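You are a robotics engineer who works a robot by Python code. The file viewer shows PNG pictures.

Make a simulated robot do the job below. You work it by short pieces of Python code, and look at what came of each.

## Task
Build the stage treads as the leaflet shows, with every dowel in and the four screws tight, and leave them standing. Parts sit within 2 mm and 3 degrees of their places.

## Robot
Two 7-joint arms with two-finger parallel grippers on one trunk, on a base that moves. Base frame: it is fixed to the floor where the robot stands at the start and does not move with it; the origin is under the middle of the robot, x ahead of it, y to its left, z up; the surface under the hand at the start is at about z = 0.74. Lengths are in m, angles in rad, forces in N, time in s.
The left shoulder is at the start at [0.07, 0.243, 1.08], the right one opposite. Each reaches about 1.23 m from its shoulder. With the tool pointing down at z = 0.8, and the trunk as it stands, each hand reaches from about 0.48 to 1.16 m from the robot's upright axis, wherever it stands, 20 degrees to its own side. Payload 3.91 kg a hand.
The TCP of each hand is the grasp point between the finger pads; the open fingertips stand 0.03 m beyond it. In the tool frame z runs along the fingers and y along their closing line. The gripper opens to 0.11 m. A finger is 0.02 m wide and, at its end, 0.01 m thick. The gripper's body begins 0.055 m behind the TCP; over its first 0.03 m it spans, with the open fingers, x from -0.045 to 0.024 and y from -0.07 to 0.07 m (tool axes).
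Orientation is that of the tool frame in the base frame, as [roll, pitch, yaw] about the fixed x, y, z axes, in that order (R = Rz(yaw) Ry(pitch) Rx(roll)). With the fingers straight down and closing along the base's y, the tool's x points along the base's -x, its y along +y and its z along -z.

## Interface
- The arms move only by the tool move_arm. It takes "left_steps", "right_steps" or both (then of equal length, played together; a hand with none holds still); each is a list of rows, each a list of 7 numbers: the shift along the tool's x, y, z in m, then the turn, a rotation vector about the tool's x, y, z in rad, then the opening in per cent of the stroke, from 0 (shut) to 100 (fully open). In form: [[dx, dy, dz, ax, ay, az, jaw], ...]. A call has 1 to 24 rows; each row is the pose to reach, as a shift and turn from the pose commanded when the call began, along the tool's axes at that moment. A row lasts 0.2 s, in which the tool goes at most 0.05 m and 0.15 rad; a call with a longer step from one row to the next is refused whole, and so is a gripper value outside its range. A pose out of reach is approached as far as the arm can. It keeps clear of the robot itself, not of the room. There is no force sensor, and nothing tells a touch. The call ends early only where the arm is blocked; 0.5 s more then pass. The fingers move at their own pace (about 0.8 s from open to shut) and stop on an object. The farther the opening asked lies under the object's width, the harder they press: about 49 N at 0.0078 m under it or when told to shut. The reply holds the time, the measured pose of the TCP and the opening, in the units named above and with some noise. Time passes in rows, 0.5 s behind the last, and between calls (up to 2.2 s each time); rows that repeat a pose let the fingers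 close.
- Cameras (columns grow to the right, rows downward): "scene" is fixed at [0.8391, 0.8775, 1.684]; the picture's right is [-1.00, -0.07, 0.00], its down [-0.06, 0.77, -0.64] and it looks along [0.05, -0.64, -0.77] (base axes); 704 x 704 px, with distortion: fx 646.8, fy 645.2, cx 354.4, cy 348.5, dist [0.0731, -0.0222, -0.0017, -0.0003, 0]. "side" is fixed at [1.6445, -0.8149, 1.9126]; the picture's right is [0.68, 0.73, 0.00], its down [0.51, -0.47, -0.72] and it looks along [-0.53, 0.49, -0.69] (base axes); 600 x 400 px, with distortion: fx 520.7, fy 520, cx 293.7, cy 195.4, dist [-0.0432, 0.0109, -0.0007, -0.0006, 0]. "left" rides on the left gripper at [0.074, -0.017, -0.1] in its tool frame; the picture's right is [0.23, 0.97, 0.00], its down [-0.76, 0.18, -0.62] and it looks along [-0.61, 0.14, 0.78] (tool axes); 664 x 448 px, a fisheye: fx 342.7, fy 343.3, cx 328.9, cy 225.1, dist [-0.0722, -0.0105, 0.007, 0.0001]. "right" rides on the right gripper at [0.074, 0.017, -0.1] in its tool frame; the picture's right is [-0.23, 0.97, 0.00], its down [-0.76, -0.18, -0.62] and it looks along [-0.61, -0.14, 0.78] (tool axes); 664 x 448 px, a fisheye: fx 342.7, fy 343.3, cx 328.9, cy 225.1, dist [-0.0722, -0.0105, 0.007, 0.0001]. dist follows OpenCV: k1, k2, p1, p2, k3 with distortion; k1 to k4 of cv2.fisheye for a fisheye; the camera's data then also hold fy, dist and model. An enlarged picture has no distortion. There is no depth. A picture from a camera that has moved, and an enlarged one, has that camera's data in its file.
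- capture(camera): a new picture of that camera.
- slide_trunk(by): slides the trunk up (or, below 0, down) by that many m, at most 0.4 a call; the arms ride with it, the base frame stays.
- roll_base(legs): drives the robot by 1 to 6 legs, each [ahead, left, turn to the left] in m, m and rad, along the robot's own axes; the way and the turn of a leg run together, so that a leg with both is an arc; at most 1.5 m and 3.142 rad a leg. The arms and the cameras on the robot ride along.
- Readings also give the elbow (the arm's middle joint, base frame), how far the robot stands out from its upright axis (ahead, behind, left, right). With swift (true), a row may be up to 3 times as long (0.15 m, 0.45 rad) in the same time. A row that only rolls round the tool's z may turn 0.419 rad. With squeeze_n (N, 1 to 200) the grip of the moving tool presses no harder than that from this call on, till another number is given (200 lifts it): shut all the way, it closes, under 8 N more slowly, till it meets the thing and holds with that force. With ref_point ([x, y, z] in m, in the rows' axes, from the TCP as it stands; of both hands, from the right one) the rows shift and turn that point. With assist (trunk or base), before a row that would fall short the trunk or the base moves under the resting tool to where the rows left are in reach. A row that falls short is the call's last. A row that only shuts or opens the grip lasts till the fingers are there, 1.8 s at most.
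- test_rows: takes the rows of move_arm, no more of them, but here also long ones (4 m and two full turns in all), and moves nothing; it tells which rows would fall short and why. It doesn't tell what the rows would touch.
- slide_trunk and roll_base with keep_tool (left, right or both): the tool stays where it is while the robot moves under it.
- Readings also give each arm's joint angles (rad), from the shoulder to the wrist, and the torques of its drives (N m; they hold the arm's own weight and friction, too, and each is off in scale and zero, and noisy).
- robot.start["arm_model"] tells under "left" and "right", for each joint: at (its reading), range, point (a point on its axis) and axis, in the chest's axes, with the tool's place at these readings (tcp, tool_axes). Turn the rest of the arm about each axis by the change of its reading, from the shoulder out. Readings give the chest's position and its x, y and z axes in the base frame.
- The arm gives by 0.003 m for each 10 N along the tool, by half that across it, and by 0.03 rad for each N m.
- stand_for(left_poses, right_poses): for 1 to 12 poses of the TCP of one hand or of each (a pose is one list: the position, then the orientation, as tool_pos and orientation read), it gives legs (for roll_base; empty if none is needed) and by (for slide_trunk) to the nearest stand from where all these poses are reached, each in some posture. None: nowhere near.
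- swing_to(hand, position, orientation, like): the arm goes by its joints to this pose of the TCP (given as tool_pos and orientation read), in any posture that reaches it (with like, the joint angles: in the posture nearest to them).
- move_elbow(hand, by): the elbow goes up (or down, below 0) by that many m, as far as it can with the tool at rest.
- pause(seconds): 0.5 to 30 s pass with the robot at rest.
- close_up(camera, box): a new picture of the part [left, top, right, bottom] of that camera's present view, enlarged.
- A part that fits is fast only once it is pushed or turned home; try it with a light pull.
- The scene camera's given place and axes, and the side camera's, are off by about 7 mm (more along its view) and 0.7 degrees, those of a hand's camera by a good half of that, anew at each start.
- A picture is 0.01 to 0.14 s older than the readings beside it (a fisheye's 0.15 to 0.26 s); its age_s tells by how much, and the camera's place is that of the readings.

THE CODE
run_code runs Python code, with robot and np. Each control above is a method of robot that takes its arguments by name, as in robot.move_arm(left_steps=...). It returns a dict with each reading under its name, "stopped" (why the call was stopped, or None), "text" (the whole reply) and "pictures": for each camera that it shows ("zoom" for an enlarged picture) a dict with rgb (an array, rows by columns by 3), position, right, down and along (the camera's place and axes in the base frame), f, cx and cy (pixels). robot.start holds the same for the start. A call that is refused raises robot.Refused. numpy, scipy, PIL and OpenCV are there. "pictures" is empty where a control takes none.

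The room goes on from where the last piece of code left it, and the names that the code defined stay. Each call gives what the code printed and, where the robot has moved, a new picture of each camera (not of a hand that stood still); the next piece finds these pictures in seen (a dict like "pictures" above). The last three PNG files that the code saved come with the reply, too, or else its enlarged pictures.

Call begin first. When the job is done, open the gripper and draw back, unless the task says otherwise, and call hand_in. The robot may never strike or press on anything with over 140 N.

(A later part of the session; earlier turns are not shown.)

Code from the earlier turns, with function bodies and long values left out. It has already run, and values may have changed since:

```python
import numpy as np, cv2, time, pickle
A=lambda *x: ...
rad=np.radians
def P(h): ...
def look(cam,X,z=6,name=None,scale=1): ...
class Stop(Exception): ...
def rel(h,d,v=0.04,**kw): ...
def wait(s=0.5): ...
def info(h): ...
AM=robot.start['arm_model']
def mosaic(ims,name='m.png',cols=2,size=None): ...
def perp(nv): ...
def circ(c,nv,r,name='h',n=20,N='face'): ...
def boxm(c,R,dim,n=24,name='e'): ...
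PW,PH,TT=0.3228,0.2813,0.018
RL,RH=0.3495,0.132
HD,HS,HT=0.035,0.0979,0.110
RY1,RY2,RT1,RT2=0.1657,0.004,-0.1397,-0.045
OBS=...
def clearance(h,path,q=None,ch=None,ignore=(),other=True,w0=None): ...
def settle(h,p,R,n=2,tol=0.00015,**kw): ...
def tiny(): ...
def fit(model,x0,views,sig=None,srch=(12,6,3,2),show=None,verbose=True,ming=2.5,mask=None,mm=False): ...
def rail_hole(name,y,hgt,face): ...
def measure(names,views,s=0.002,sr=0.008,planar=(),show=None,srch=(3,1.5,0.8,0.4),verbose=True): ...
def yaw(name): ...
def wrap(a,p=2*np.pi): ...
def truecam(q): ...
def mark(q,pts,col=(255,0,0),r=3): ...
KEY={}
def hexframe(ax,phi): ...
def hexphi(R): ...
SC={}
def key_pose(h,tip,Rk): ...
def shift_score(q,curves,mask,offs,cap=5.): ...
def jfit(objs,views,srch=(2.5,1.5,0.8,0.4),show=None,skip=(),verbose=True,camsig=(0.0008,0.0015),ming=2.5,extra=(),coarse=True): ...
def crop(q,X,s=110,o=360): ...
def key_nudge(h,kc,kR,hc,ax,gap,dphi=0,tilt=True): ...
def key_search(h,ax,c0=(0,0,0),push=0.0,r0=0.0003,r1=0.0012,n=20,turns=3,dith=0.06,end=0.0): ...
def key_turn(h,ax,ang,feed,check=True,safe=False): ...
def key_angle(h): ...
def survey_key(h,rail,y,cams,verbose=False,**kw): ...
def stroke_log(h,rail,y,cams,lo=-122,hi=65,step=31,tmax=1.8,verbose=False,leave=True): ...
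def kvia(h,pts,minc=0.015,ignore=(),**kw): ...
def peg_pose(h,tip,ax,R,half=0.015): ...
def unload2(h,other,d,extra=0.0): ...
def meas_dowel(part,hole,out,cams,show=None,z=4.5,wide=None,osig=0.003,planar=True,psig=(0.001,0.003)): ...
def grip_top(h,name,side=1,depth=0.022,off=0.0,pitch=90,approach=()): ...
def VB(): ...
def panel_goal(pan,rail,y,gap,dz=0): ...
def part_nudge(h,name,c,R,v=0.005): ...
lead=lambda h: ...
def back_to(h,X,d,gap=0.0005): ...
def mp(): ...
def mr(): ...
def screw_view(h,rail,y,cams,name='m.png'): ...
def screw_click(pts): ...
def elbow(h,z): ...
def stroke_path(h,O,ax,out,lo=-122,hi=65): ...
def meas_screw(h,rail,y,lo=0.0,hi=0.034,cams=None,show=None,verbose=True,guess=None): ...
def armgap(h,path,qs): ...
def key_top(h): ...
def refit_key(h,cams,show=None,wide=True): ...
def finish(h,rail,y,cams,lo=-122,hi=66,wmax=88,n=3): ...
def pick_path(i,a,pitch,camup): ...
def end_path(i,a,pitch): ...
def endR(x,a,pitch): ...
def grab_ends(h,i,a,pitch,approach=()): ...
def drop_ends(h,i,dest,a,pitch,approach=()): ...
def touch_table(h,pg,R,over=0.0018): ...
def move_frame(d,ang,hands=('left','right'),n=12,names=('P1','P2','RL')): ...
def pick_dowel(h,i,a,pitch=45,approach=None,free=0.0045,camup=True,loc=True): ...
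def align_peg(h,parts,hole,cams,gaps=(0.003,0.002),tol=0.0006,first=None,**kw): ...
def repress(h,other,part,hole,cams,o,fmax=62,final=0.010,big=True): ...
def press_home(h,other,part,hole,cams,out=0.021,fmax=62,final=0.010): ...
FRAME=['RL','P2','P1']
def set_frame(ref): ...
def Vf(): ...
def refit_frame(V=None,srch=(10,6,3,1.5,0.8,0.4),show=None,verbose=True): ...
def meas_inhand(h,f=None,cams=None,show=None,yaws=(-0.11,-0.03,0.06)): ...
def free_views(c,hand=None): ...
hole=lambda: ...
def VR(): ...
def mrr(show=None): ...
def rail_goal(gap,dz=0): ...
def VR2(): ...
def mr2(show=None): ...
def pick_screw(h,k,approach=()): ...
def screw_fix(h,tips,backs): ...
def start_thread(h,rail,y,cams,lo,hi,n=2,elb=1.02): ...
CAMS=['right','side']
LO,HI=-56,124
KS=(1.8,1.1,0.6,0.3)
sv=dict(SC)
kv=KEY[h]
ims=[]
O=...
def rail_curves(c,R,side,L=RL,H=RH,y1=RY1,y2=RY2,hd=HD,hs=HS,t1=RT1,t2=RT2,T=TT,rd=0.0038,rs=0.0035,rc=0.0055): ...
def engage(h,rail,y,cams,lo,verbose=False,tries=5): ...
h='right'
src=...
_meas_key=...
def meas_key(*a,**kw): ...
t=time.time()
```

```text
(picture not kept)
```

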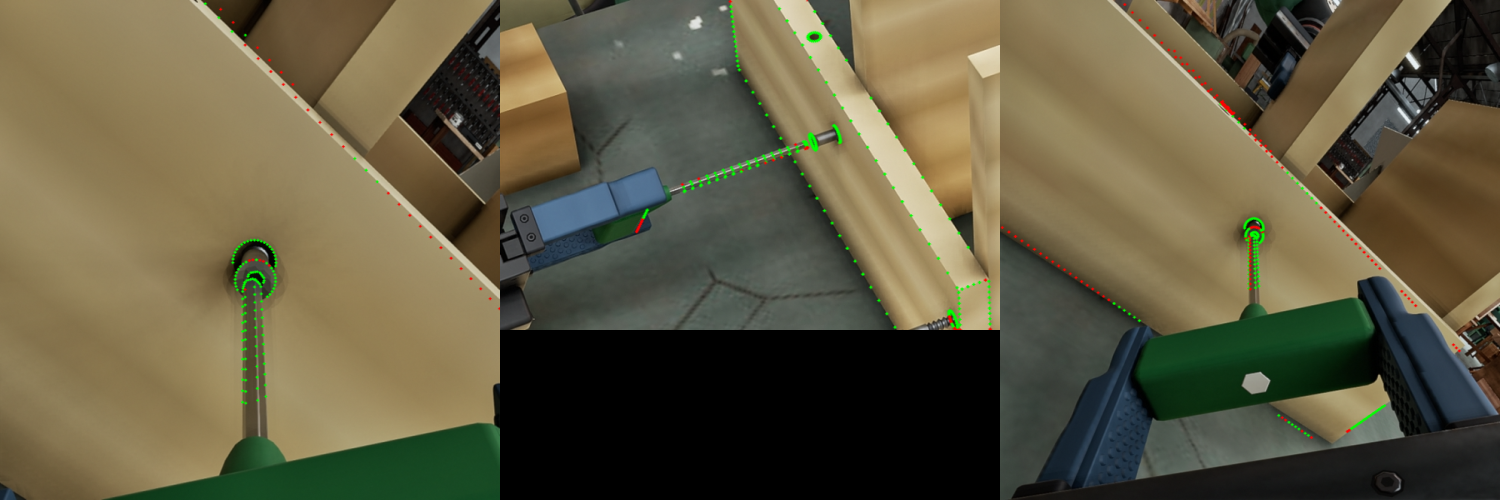

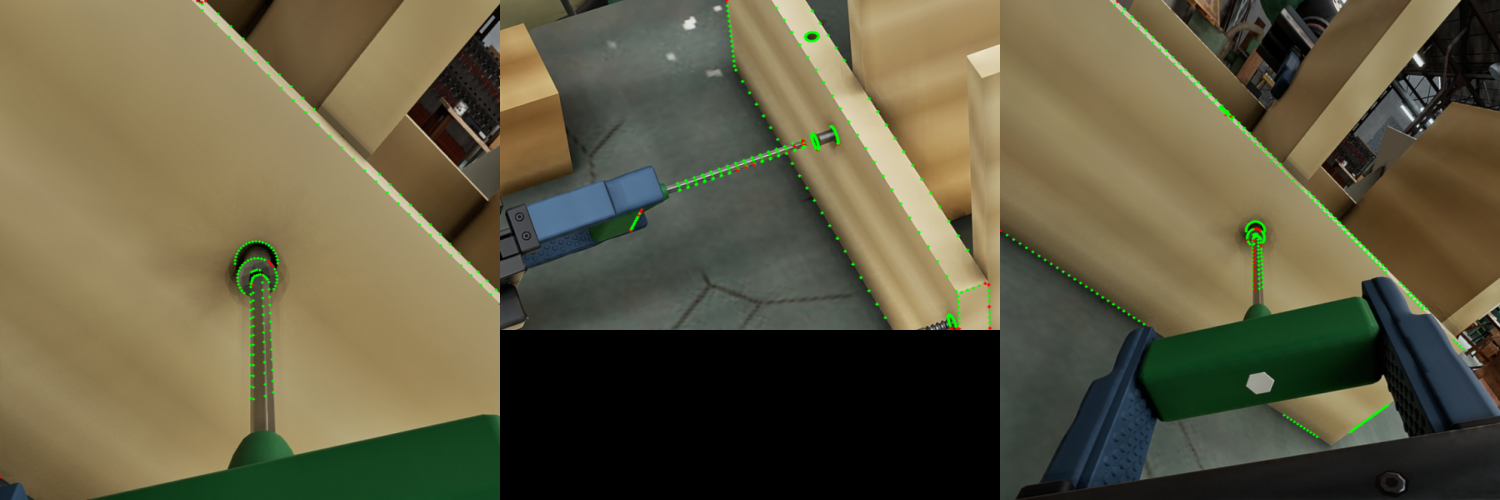

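```python
tiny()
src=open('lib4.py').read(); i=src.rindex('def engage'); j=src.index("if '_meas_key'")
s=src[i:j].replace("(dep>0.0014 and lat<0.001)","(dep>0.0009 and lat<0.0009)")
exec(s); open('lib4.py','a').write(s)
h='right'; t=time.time()
while time.time()-t<420 and SC['out']>0.0026: stroke_log(h,'RR',RY2,CAMS,LO,HI,step=200)
print(time.time()-t, KEY[h][0]*1000); info(h)
kc,kR,hc,ax,dphi=survey_key(h,'RR',RY2,CAMS,verbose=True,show='m.png',wide=True)
```

```text
out 11.97 dep 1.4 from -58 | 182:0.89/-24
out 10.56 dep 4.0 from -62 | 186:0.76/-25
out 9.05 dep 3.8 from -61 | 185:1.03/-31
out 7.51 dep 1.9 from 2 | 122:1.02/-28
out 6.41 dep 1.9 from -4 | 128:0.96/-34
421.07874155044556 [  0.3714  -0.9676 125.9549]
right p [ 0.7908 -0.0759  0.8396] z [0.001 1.    0.005] x [-0.807 -0.002  0.59 ] w 74.9 err [ 3.3 -2.6  4.7] [4. 3. 4.] q [ 0.67  0.74 -1.02  1.63 -0.53  0.83 -2.66] elb [ 0.4  -0.58  0.91]
  tip-head [-1.12 -7.83  1.16] out 5.45 phi 24(11) dphi 10 [(165, 167), (240, 277), (282, 298)]
at 2768 s; pictures: scene, right, side, t.png, m.png
```

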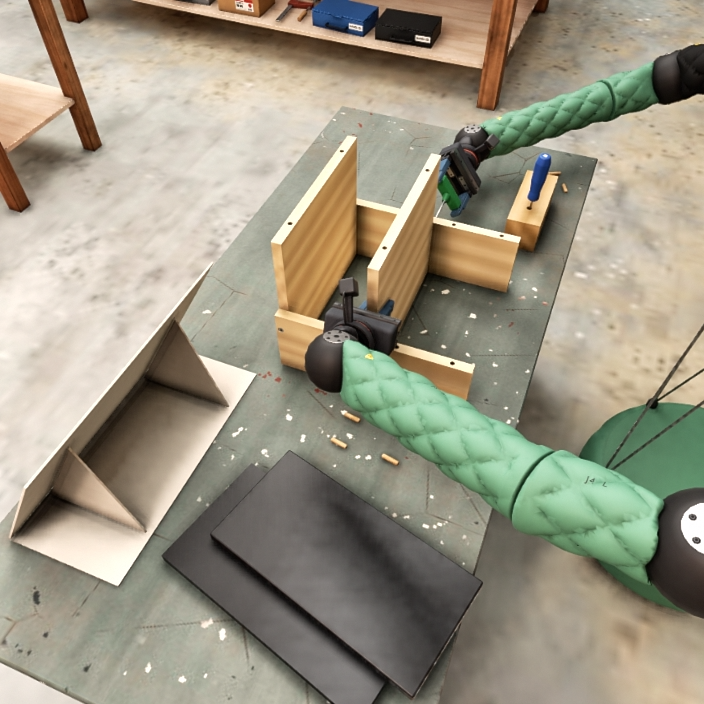

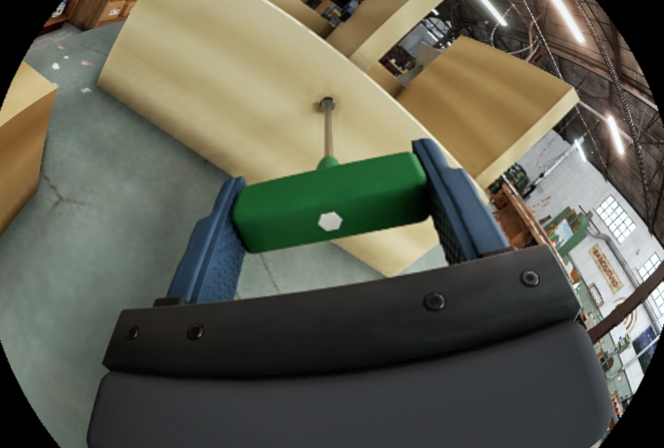

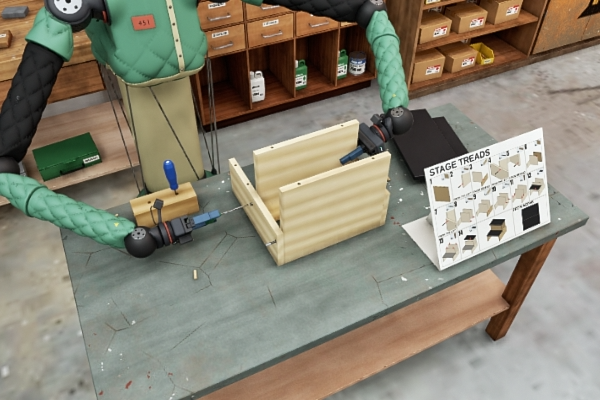

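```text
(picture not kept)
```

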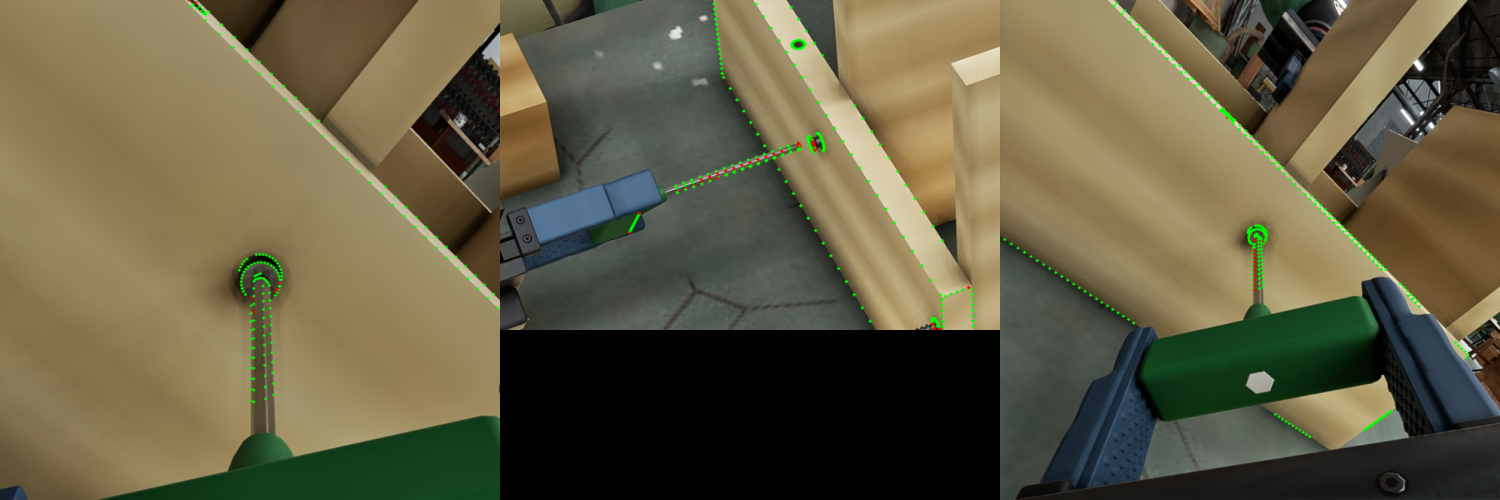

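```python
tiny()
h='right'; t=time.time()
while SC['out']>0.0026: stroke_log(h,'RR',RY2,CAMS,LO,HI,step=200)
ok=finish(h,'RR',RY2,CAMS,LO,HI); print(ok,time.time()-t, KEY[h][0]*1000); info(h)
wait(0.6); O,ax=rail_hole('RR',RY2,HS,1)
mosaic([crop(look(h,O,6),O,150,600),crop(look('side',O,6),O,60,600)],'m.png',2)
```

```text
out 5.42 dep 3.9 from -62 | 186:0.63/-31
out 3.94 dep 1.6 from -55 | 179:1.05/-24
out 2.44 from -2 | 23:1.1/-34 46:1.2/-30 69:1.1/-32 92:1.0/-26 115:0.9/-30 126:1.2/-31
out 1.44 from -60 | 23:0.9/-34 46:0.9/-31 69:1.2/-34 92:0.9/-29 100:1.2/-33 108:1.1/-33 115:1.0/-37 123:1.3/-34 131:1.4/-34 139:1.0/-34 147:1.1/-36 154:1.2/-29 162:1.1/-37 170:1.4/-35 178:1.2/-28 184:1.1/-34
out -0.08 from -62 | 8:0.7/-29 16:1.2/-33 23:1.2/-31 31:1.8/-39 39:2.2/-58 42:2.0/-66 45:2.5/-71 48:2.7/-77 51:2.7/-73 54:3.3/-85 57:3.1/-92
True 439.4696350097656 [  0.3036  -0.7881 126.4908]
right p [ 0.7896 -0.0681  0.839 ] z [ 0.005  1.    -0.007] x [-0.202  0.008  0.979] w 74.9 err [ 1.7 -4.4  3.1] [1. 2. 3.] q [ 0.77  0.77 -1.18  1.64 -0.41  0.77 -2.01] elb [ 0.42 -0.59  0.95]
at 2881 s; pictures: scene, right, side, t.png, m.png
```

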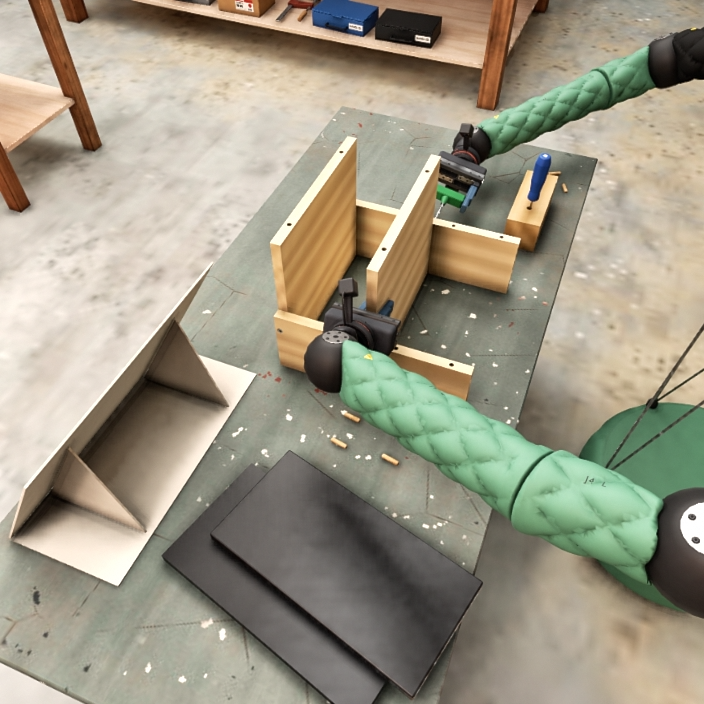

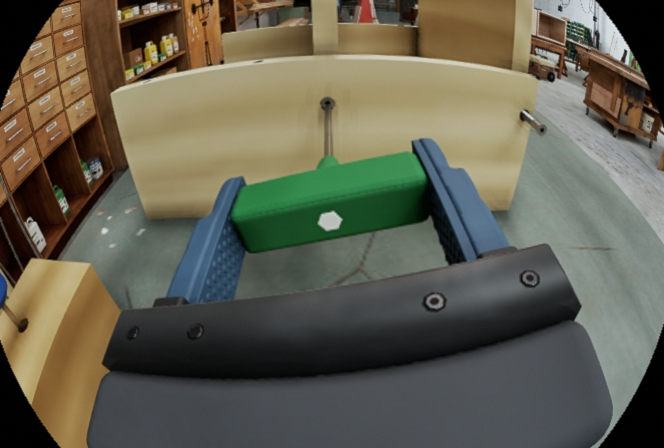

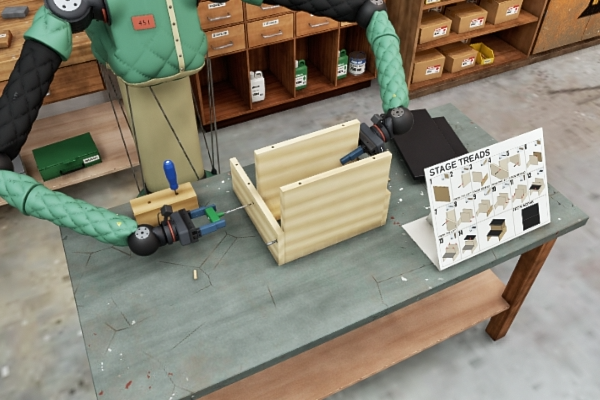

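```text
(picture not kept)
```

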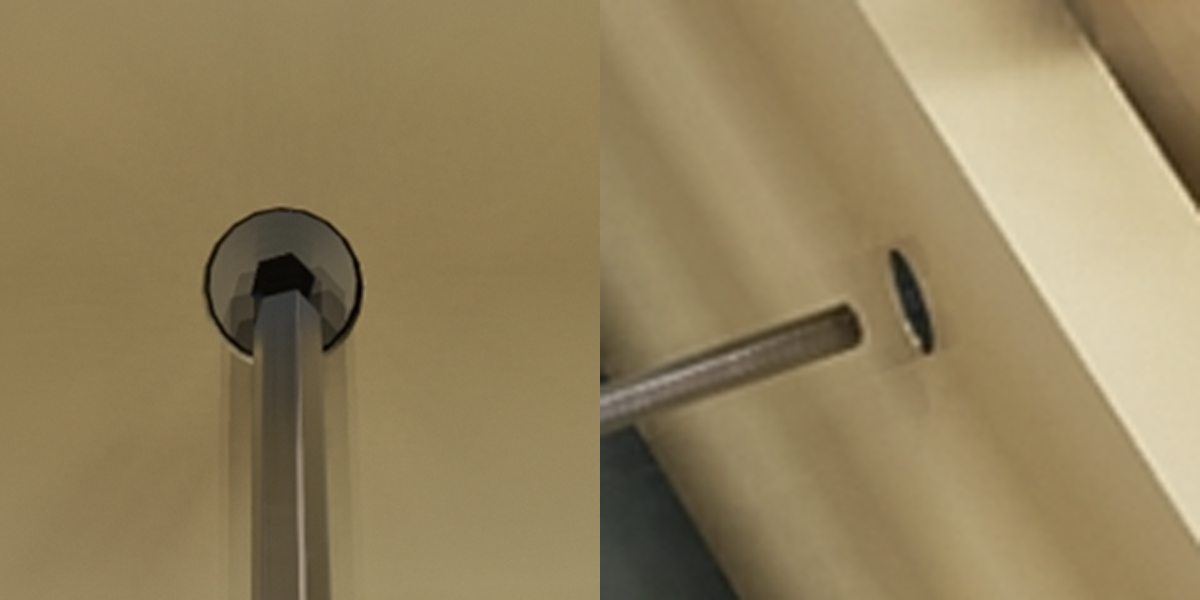

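```python
tiny()
h='right'
refit_frame(); measure(FRAME,Vf()+[look('side',OBS['RR'][0],5)],planar=FRAME,srch=(4,2.5,1.5,0.8,0.4))
O,ax=rail_hole('RR',RY1,HS,1)
rel(h,-ax*0.05,v=0.02,safe=False)
p2,R2=key_pose(h,O-ax*0.055,hexframe(ax,30))
kvia(h,[(p2,R2)]); elbow(h,1.02); settle(h,p2,R2,1)
for out in (0.04,0.0):
    w,qs=clearance(h,stroke_path(h,O,ax,out,LO-7,HI)); print({k:v for k,v in w.items() if v[0]<0.04},qs[0].round(2),qs[-1].round(2))
print(AM[h]['range'])
wait(0.6); refit_key(h,[h,'side'],show='a.png')
SC['out']=0.0291; SC['phi']=10.
rel(h,ax*0.013,v=0.01,safe=False)
kc,kR,hc,ax,dphi=survey_key(h,'RR',RY1,CAMS,verbose=True,show='m.png',wide=True)
```

```text
frame moved [-0.8  0.5] -1.7 u_mid,v_L [0.7905 0.4155] yaw 1.4 [(288, 383), (496, 552)]
inl [(334, 401), (544, 594), (263, 271)] | d [0.5, 2.6, 0.0, 0.0, 0.0, 0.7] [-0.5, 1.8, 0.0, 0.0, 0.0, -6.1] [-0.6, -0.2, 0.0, 0.0, 0.0, -6.5] [0.6, 0.1, 0.0, 0.0, 0.0, 0.4] | sd [0.21, 0.24, 0.01] [0.1, 0.18, 0.01] [0.09, 0.14, 0.01] [0.11, 0.05, 0.01]
right p [ 0.954  -0.1186  0.8407] z [ 0.008  1.    -0.001] x [0.028 0.001 1.   ] w 74.9 err [0. 0. 0.] [0. 0. 0.] q [ 1.06  0.63 -1.43  1.16 -0.12  1.04 -1.92] elb [ 0.52 -0.53  1.02]
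{('hand', 'table'): (0.0116, 7)} [ 0.93  0.59 -1.2   1.17 -0.35  1.04 -2.89] [ 1.3   0.59 -1.91  1.16  0.32  1.05 -0.  ]
{('hand', 'table'): (0.0116, 7)} [ 0.94  0.55 -1.2   1.17 -0.36  1.   -2.88] [ 1.31  0.55 -1.92  1.17  0.35  1.01 -0.02]
[[-1.15192, 2.96706], [-0.40143, 2.56563], [-2.56563, 2.56563], [0.03491, 2.51327], [-2.86234, 2.86234], [-2.00713, 2.00713], [-3.00197, 3.00197]]
inl [(63, 66), (78, 80)] | d [0.2, 0.0, -0.4, 1.7, -8.0, 14.7] [-1.5, 0.1, 1.2, 0.5, 0.1, 0.4] | sd [0.22, 0.08, 0.63] [0.52, 0.61, 0.63]
inl [(65, 66), (88, 100)] | d [-0.0, -0.0, 0.0, 0.4, 0.4, 12.1] [0.1, 0.3, -0.0, 0.1, 0.1, 0.1] | sd [0.13, 0.06, 0.28] [0.51, 0.31, 0.62]
key [  0.5  -0.8 126.1] [-0.004 -0.007  1.   ]
  tip-head [ -0.45 -13.77   0.38] out 29.39 phi 10(20) dphi 22 [(219, 222), (214, 252), (309, 330)]
at 2887 s; pictures: scene, right, side, t.png, a.png, m.png
```

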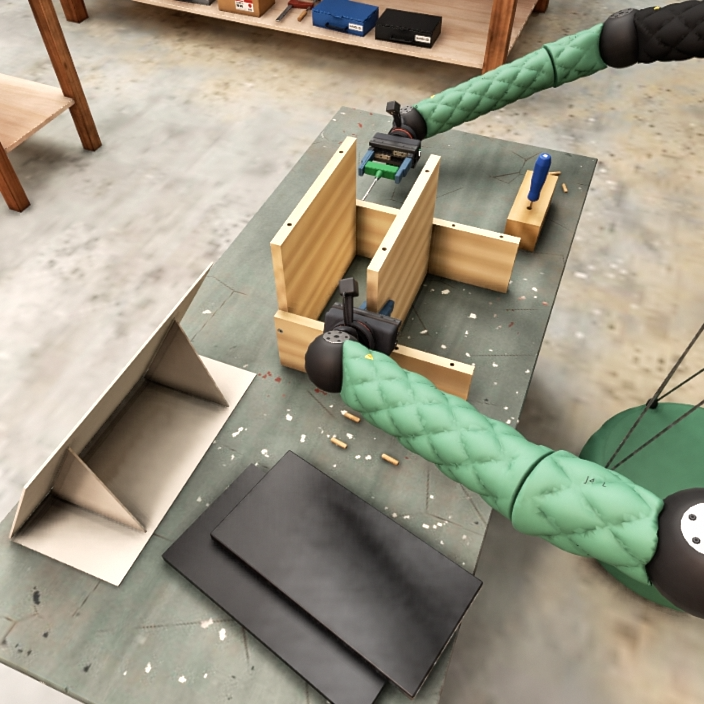

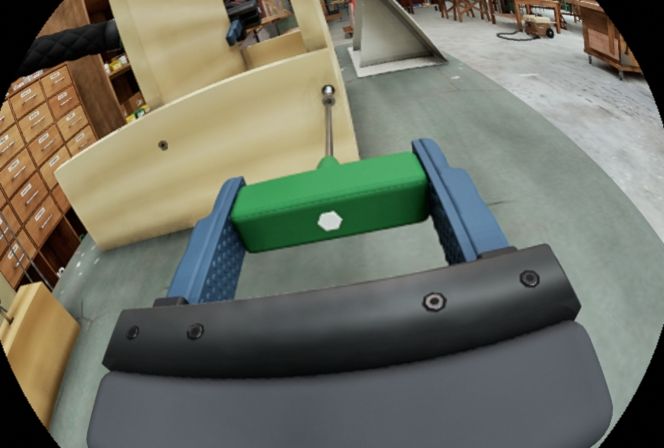

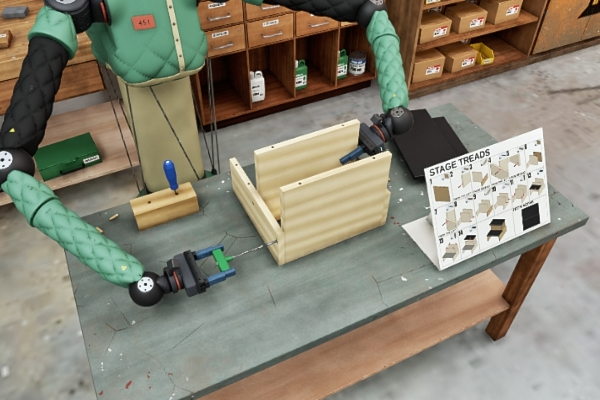

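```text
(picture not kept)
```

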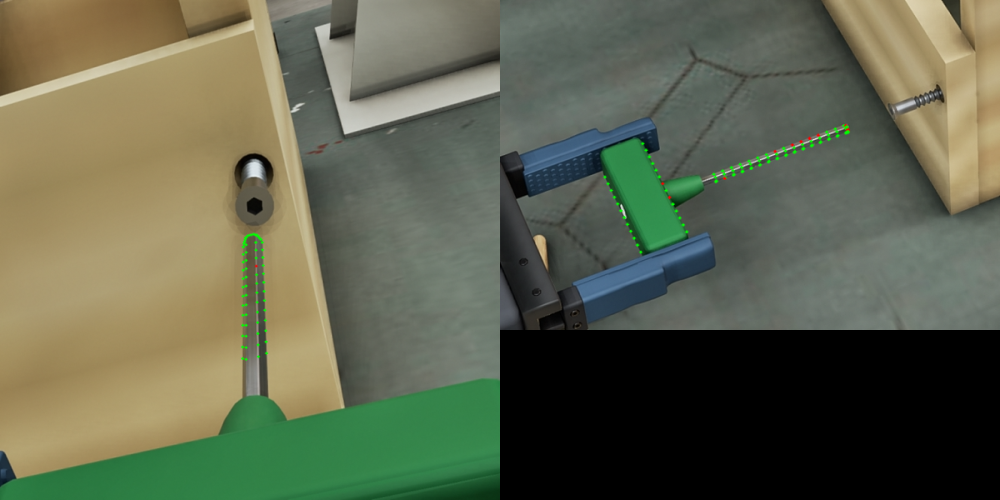

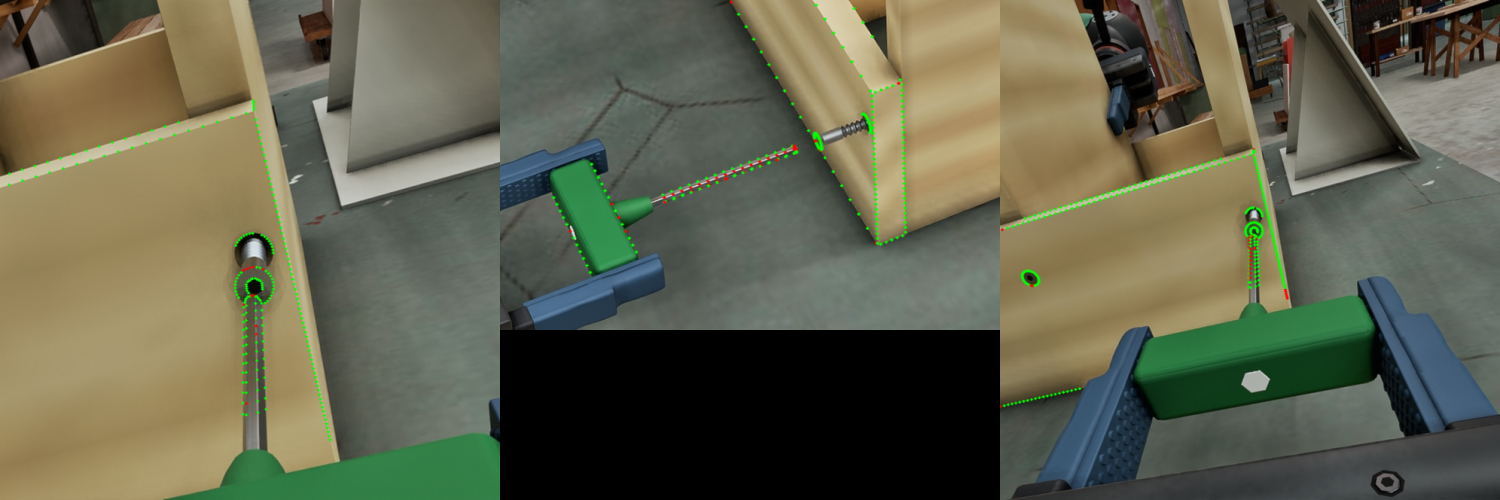

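```python
tiny()
h='right'; HI=122; LO=-55
key_nudge(h,kc,kR,hc,ax,0.008); key_turn(h,ax,rad(LO-key_angle(h)),0); t=time.time()
while time.time()-t<450 and SC['out']>0.0026: stroke_log(h,'RR',RY1,CAMS,LO,HI,step=200)
print(time.time()-t, KEY[h][0]*1000); info(h)
kc,kR,hc,ax,dphi=survey_key(h,'RR',RY1,CAMS,verbose=True,show='m.png',wide=True)
```

```text
out 29.46 dep 1.9 from -20 | 142:0.47/-4
out 28.11 dep 1.8 from -4 | 126:0.12/-5
out 27.59 dep 3.2 from -61 | 183:0.37/-12
out 25.79 dep 3.1 from -62 | 184:0.16/-17
out 24.22 dep 3.0 from -62 | 184:0.01/-15
out 22.77 dep 2.3 from -62 | 184:0.57/-20
481.48779010772705 [  0.4683  -0.6562 126.22  ]
right p [ 0.9573 -0.0838  0.8387] z [-0.011  1.     0.005] x [-0.813 -0.012  0.582] w 74.9 err [-0.9 -0.6  0.2] [1. 4. 4.] q [ 0.91  0.54 -1.12  1.13 -0.43  1.08 -2.73] elb [ 0.51 -0.49  0.95]
  tip-head [-0.54 -4.96  0.12] out 22.61 phi 30(11) dphi 5 [(208, 215), (160, 210), (255, 275)]
at 3016 s; pictures: scene, right, side, t.png, m.png
```

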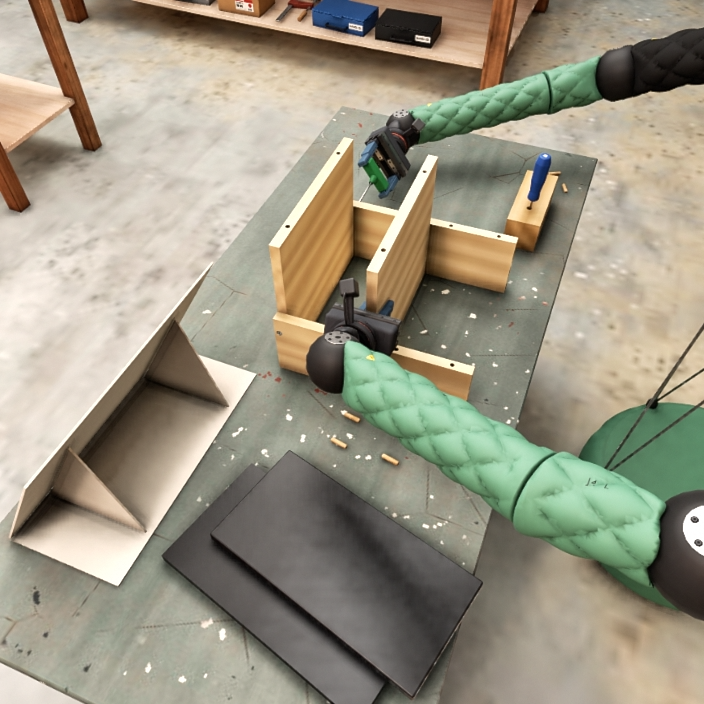

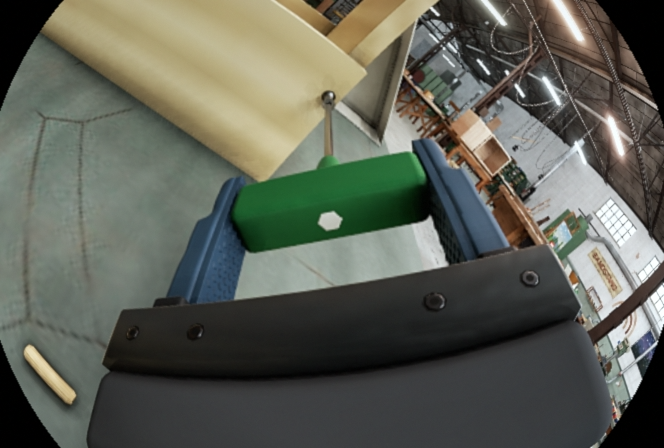

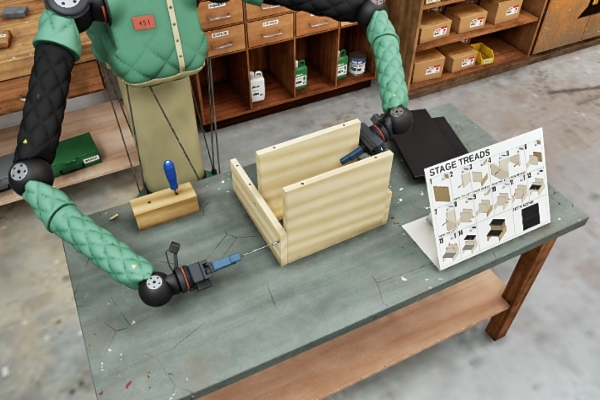

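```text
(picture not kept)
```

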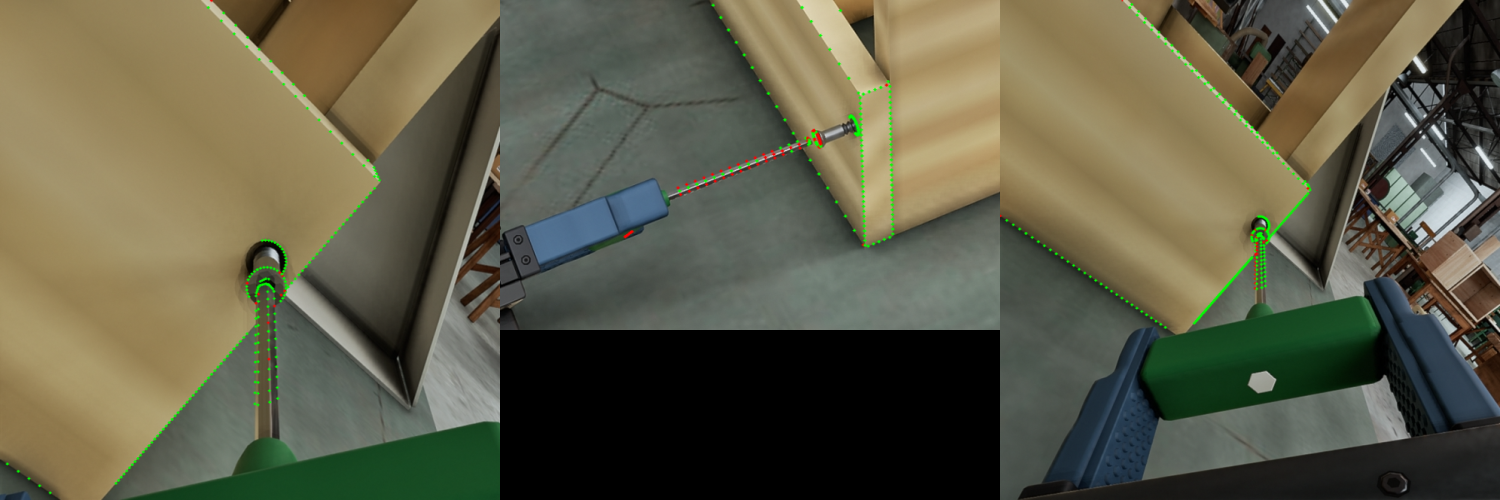

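```python
tiny()
h='right'
measure(FRAME,Vf()+[look('side',OBS['RR'][0],5)],planar=FRAME,srch=(6,4,2.5,1.5,0.8,0.4))
for k in FRAME: print(k,OBS[k][0],'%.1f'%(wrap(yaw(k),np.pi/2)*1000))
SC['out']=0.0213
kc,kR,hc,ax,dphi=survey_key(h,'RR',RY1,CAMS,verbose=True,show='a.png',wide=True); print((jfit.x[-6:]*1000).round(1))
O,ax=rail_hole('RR',RY1,HS,1); e1,e2=perp(ax); a=np.linspace(0,2*np.pi,8,endpoint=False)[:,None]; ring=np.cos(a)*e1+np.sin(a)*e2
pts=np.vstack([O+ring*0.0055,hc+ring*0.0049,kc+ring[::2]*0.0022]); ims=[]
for q,s in ((truecam(meas_key.V[0]),90),(meas_key.V[1],60)):
    ims.append(crop(dict(q,rgb=mark(q,pts,r=0)),hc,s,700))
mosaic(ims,'m.png',2); info('left')
```

```text
inl [(408, 450), (593, 616), (246, 267)] | d [-1.0, 8.4, 0.0, 0.0, 0.0, 10.9] [1.9, 2.2, 0.0, 0.0, 0.0, 16.1] [2.0, 4.7, 0.0, 0.0, 0.0, 16.8] [0.1, -0.5, 0.0, 0.0, 0.0, 1.9] | sd [0.13, 0.13, 0.01] [0.1, 0.19, 0.01] [0.09, 0.16, 0.01] [0.1, 0.05, 0.01]
RL [0.7859 0.4175 0.8054] 13.0
P2 [0.7918 0.2402 0.8801] 13.9
P1 [0.9532 0.2413 0.8801] 13.6
RR [0.7908 0.0769 0.8054] 13.5
  tip-head [-0.78 -6.09  0.34] out 21.14 phi 32(11) dphi 3 [(210, 213), (191, 218), (253, 275)]
[-1.  -0.5 -0.9 -0.3 -0.8  1.8]
left p [0.7898 0.3758 0.9065] z [ 0.016 -0.938 -0.346] x [ 0.003 -0.346  0.938] w 17.8 err [-1.3  0.8  0.8] [3. 3. 4.] q [ 0.94  1.16 -1.23  1.63 -0.54  1.06 -1.64] elb [0.33 0.73 1.1 ]
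at 3017 s; pictures: scene, side, t.png, a.png, m.png
```

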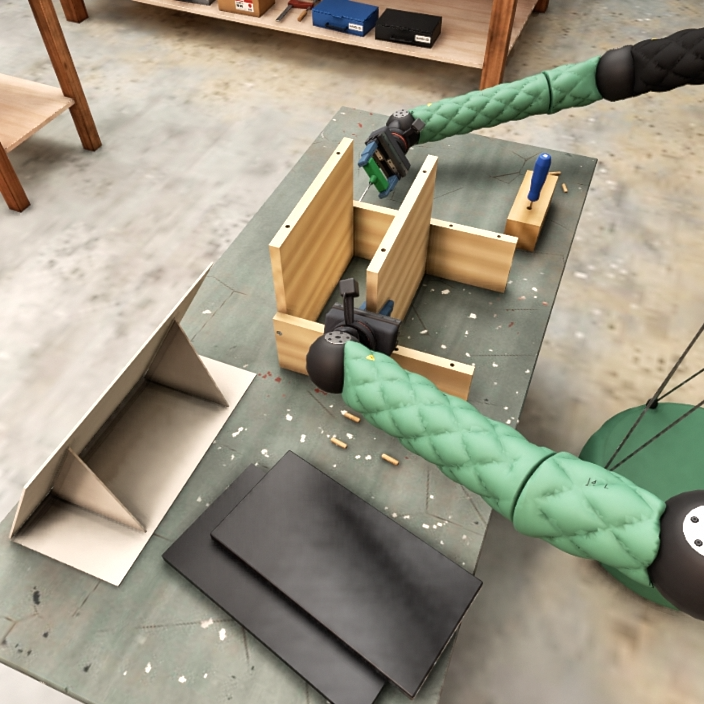

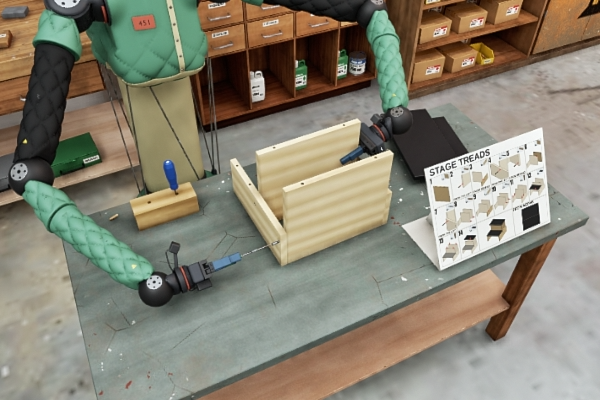

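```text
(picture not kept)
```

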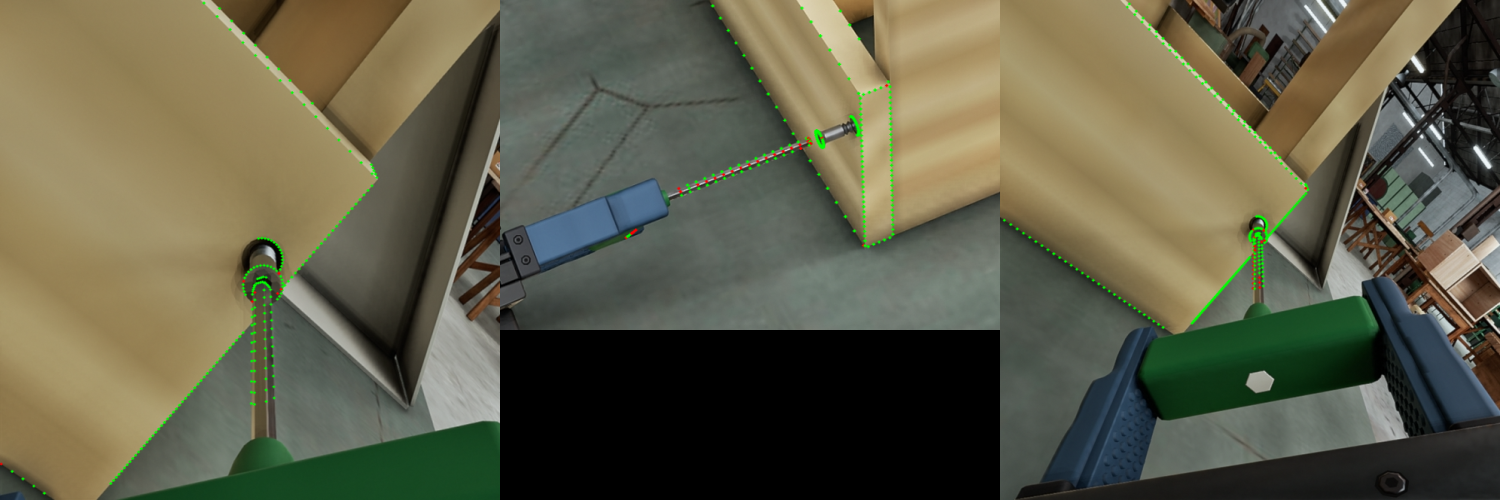

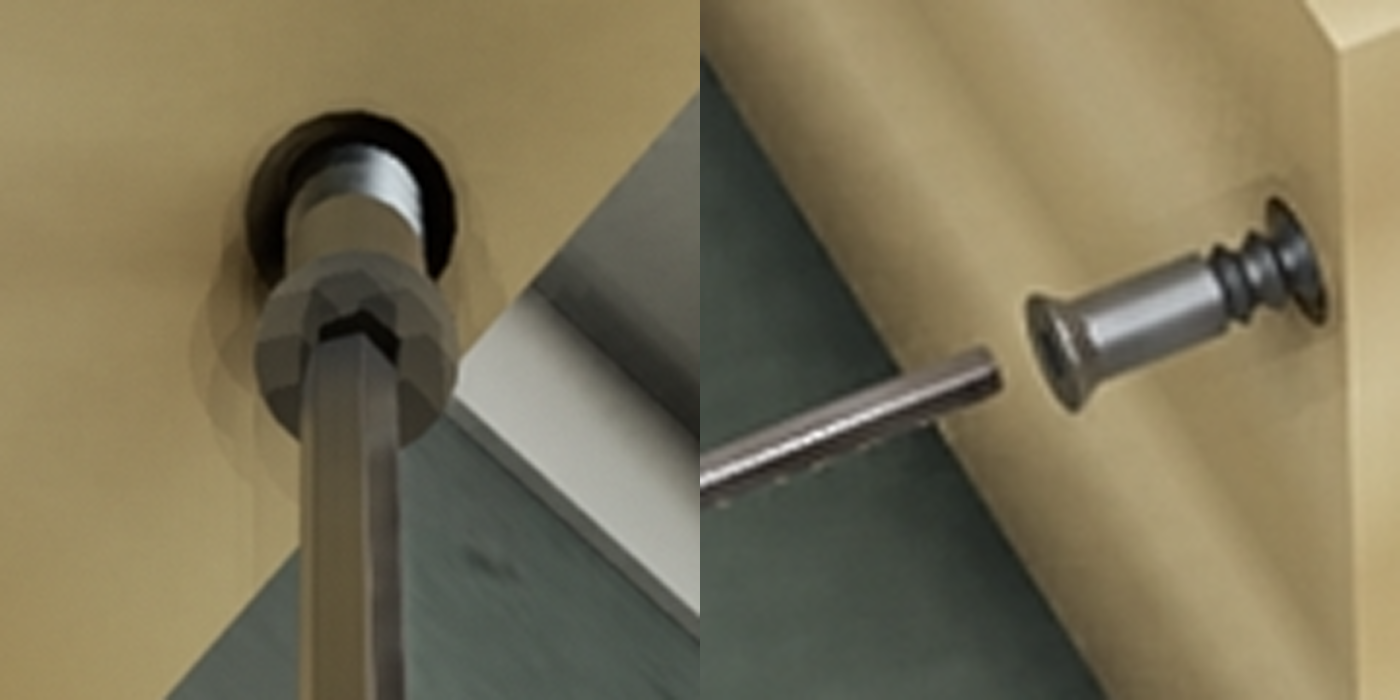

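```python
tiny()
h='right'; set_frame('RR'); t=time.time()
while time.time()-t<480 and SC['out']>0.0026: stroke_log(h,'RR',RY1,CAMS,LO,HI,step=200)
print(time.time()-t, KEY[h][0]*1000); info(h)
kc,kR,hc,ax,dphi=survey_key(h,'RR',RY1,CAMS,verbose=True,show='m.png',wide=True); print(OBS['RR'][0],yaw('RR'))
```

```text
out 21.14 dep 1.6 from -59 | 181:0.67/-18
out 19.75 dep 2.2 from -62 | 184:0.65/-16
out 18.23 dep 2.6 from -62 | 184:0.32/-19
out 16.70 dep 1.1 from -51 | 173:0.14/-16
out 15.05 dep 3.2 from -8 | 130:0.87/-18
out 14.15 dep 3.4 from -56 | 178:0.44/-21
486.5878622531891 [  0.2882  -0.6598 127.1413]
right p [ 0.9605 -0.072   0.8398] z [-0.008  1.    -0.001] x [-0.802 -0.006  0.597] w 74.9 err [-0.1 -0.2  0.7] [ 0.  1. -2.] q [ 0.92  0.53 -1.14  1.13 -0.43  1.06 -2.71] elb [ 0.52 -0.48  0.96]
  tip-head [-0.18 -6.81  1.51] out 12.55 phi 42(11) dphi -7 [(198, 203), (72, 100), (237, 258)]
[0.7901 0.0786 0.8054] -1.5558482875936797
at 3143 s; pictures: scene, right, side, t.png, m.png
```

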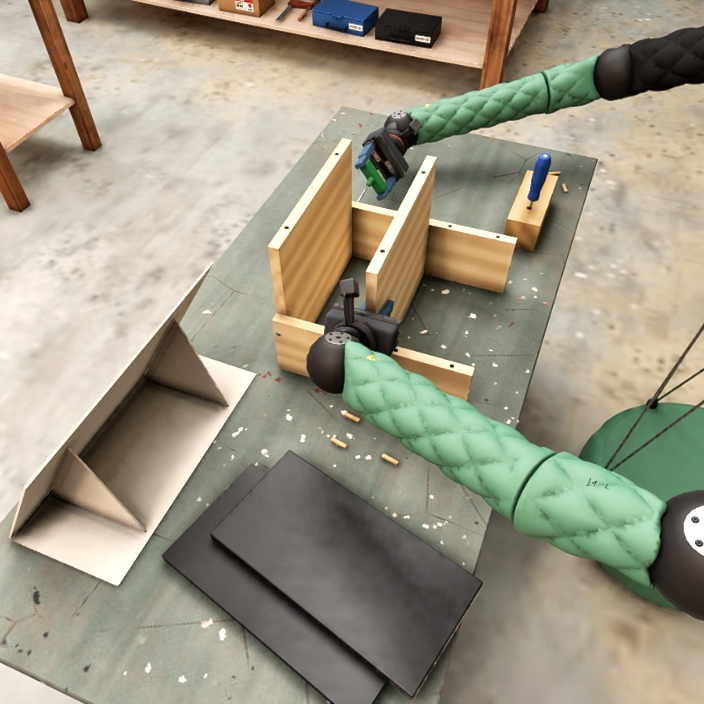

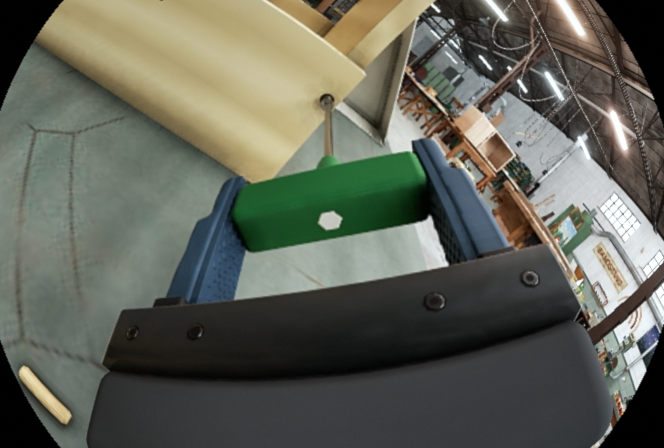

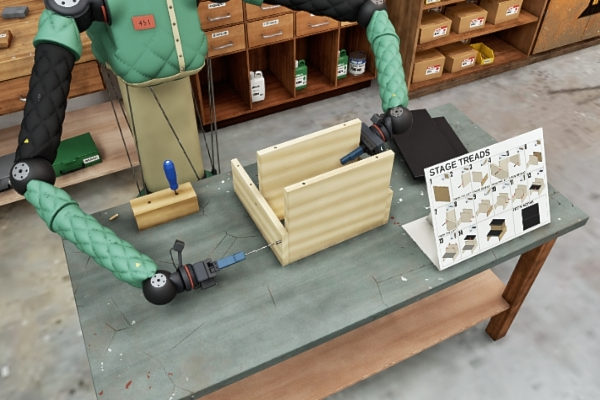

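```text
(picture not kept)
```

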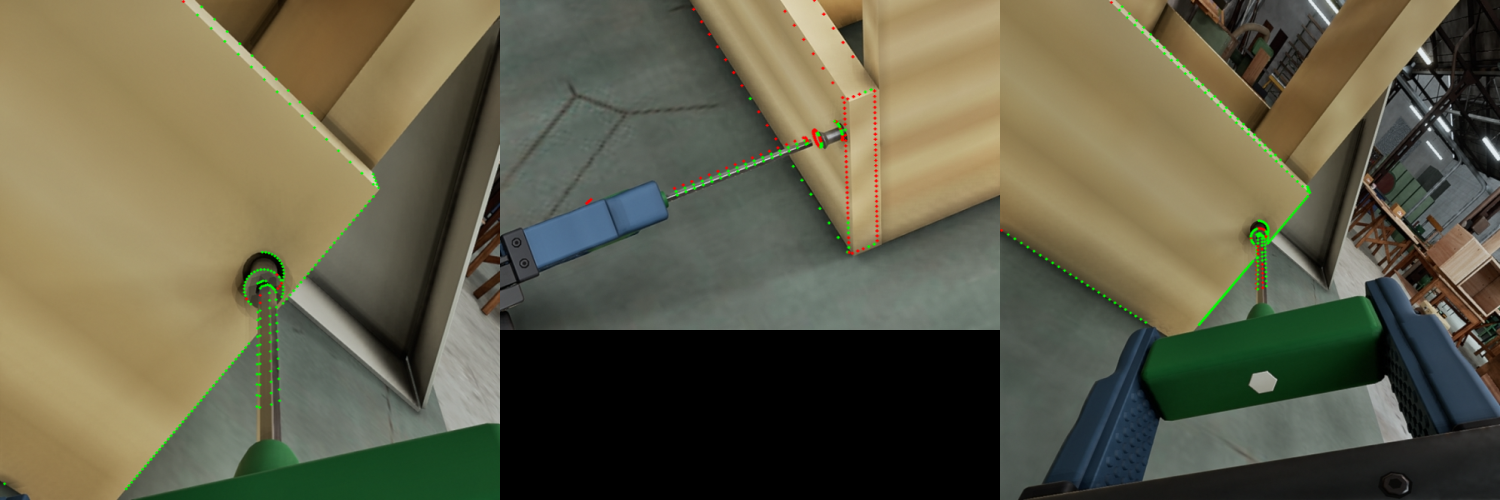

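```python
tiny()
src='''
def track(verbose=False):
    set_frame('RR'); refit_frame([look('side',(OBS['RR'][0]+OBS['P1'][0])/2+A(0.03,-0.04,-0.03),4),look('scene',(OBS['P1'][0]+OBS['P2'][0])/2+A(-0.06,0.03,-0.02),2.3)],srch=(6,3,1.5,0.8,0.4),verbose=verbose)
'''
exec(src); open('lib4.py','a').write(src)
h='right'; track(True); track(True); refit_key(h,[h,'side'])
kc,kR,hc,ax,dphi=survey_key(h,'RR',RY1,CAMS,verbose=True,show='a.png',wide=True)
t=time.time()
while time.time()-t<450 and SC['out']>0.0026: stroke_log(h,'RR',RY1,CAMS,LO,HI,step=200); track()
print(time.time()-t, KEY[h][0]*1000); info(h)
kc,kR,hc,ax,dphi=survey_key(h,'RR',RY1,CAMS,verbose=True,show='m.png',wide=True); print(OBS['RR'][0],yaw('RR'))
```

```text
frame moved [1.  1.4] 4.2 u_mid,v_L [0.7891 0.4294] yaw 19.1 [(365, 376), (588, 631)]
frame moved [0.1 0. ] -0.0 u_mid,v_L [0.7892 0.4295] yaw 19.1 [(357, 371), (578, 627)]
inl [(45, 61), (58, 62)] | d [0.1, 0.0, -0.3, 1.5, -3.2, -0.8] [-0.0, -0.2, -0.0, -0.0, 0.0, -0.0] | sd [0.22, 0.08, 0.63] [0.57, 0.61, 0.63]
inl [(55, 60), (58, 62)] | d [0.0, 0.0, -0.0, 0.1, 0.1, -3.1] [-0.0, -0.2, -0.0, -0.0, 0.0, -0.0] | sd [0.13, 0.07, 0.28] [0.52, 0.36, 0.63]
key [  0.4  -0.7 126.9] [ 0.002 -0.005  1.   ]
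  tip-head [-0.11 -7.01  1.47] out 12.69 phi 40(12) dphi -5 [(200, 201), (191, 220), (242, 259)]
out 12.68 dep 2.6 from -52 | 174:0.58/-21
out 11.21 dep 2.6 from -60 | 182:0.79/-20
out 9.72 dep 2.6 from -60 | 182:0.84/-23
out 8.14 dep 2.4 from -60 | 182:0.90/-29
out 6.58 dep 2.0 from -4 | 126:0.98/-33
out 5.58 dep 5.3 from -63 | 185:0.99/-31
493.9954888820648 [  0.2584  -0.6291 127.5764]
right p [ 0.9618 -0.0601  0.838 ] z [-0.014  1.    -0.001] x [-0.8   -0.011  0.6  ] w 74.9 err [ 0.2  0.5 -1. ] [-0.  1.  2.] q [ 0.94  0.52 -1.17  1.12 -0.4   1.05 -2.72] elb [ 0.52 -0.47  0.96]
  tip-head [-0.01 -5.5   0.07] out 4.08 phi 28(12) dphi 7 [(202, 204), (206, 221), (237, 260)]
[0.7929 0.0822 0.8054] -1.5496459812376455
at 3272 s; pictures: scene, right, side, t.png, a.png, m.png
```

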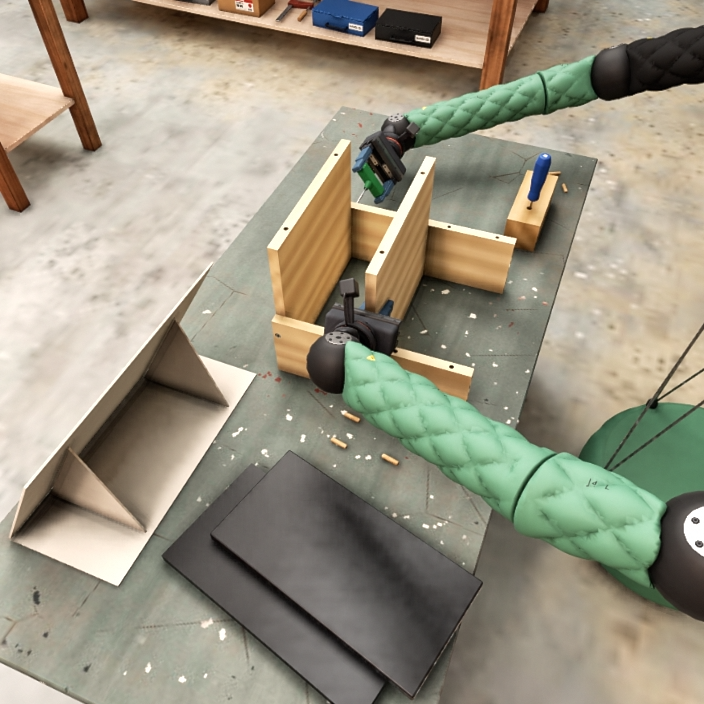

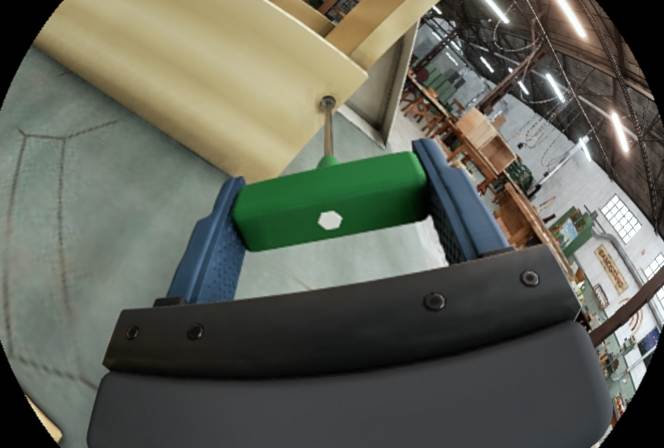

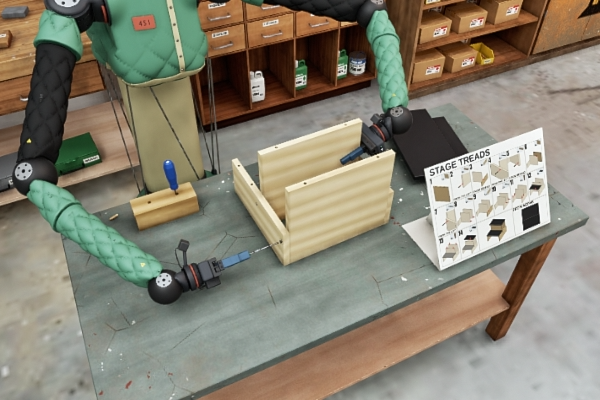

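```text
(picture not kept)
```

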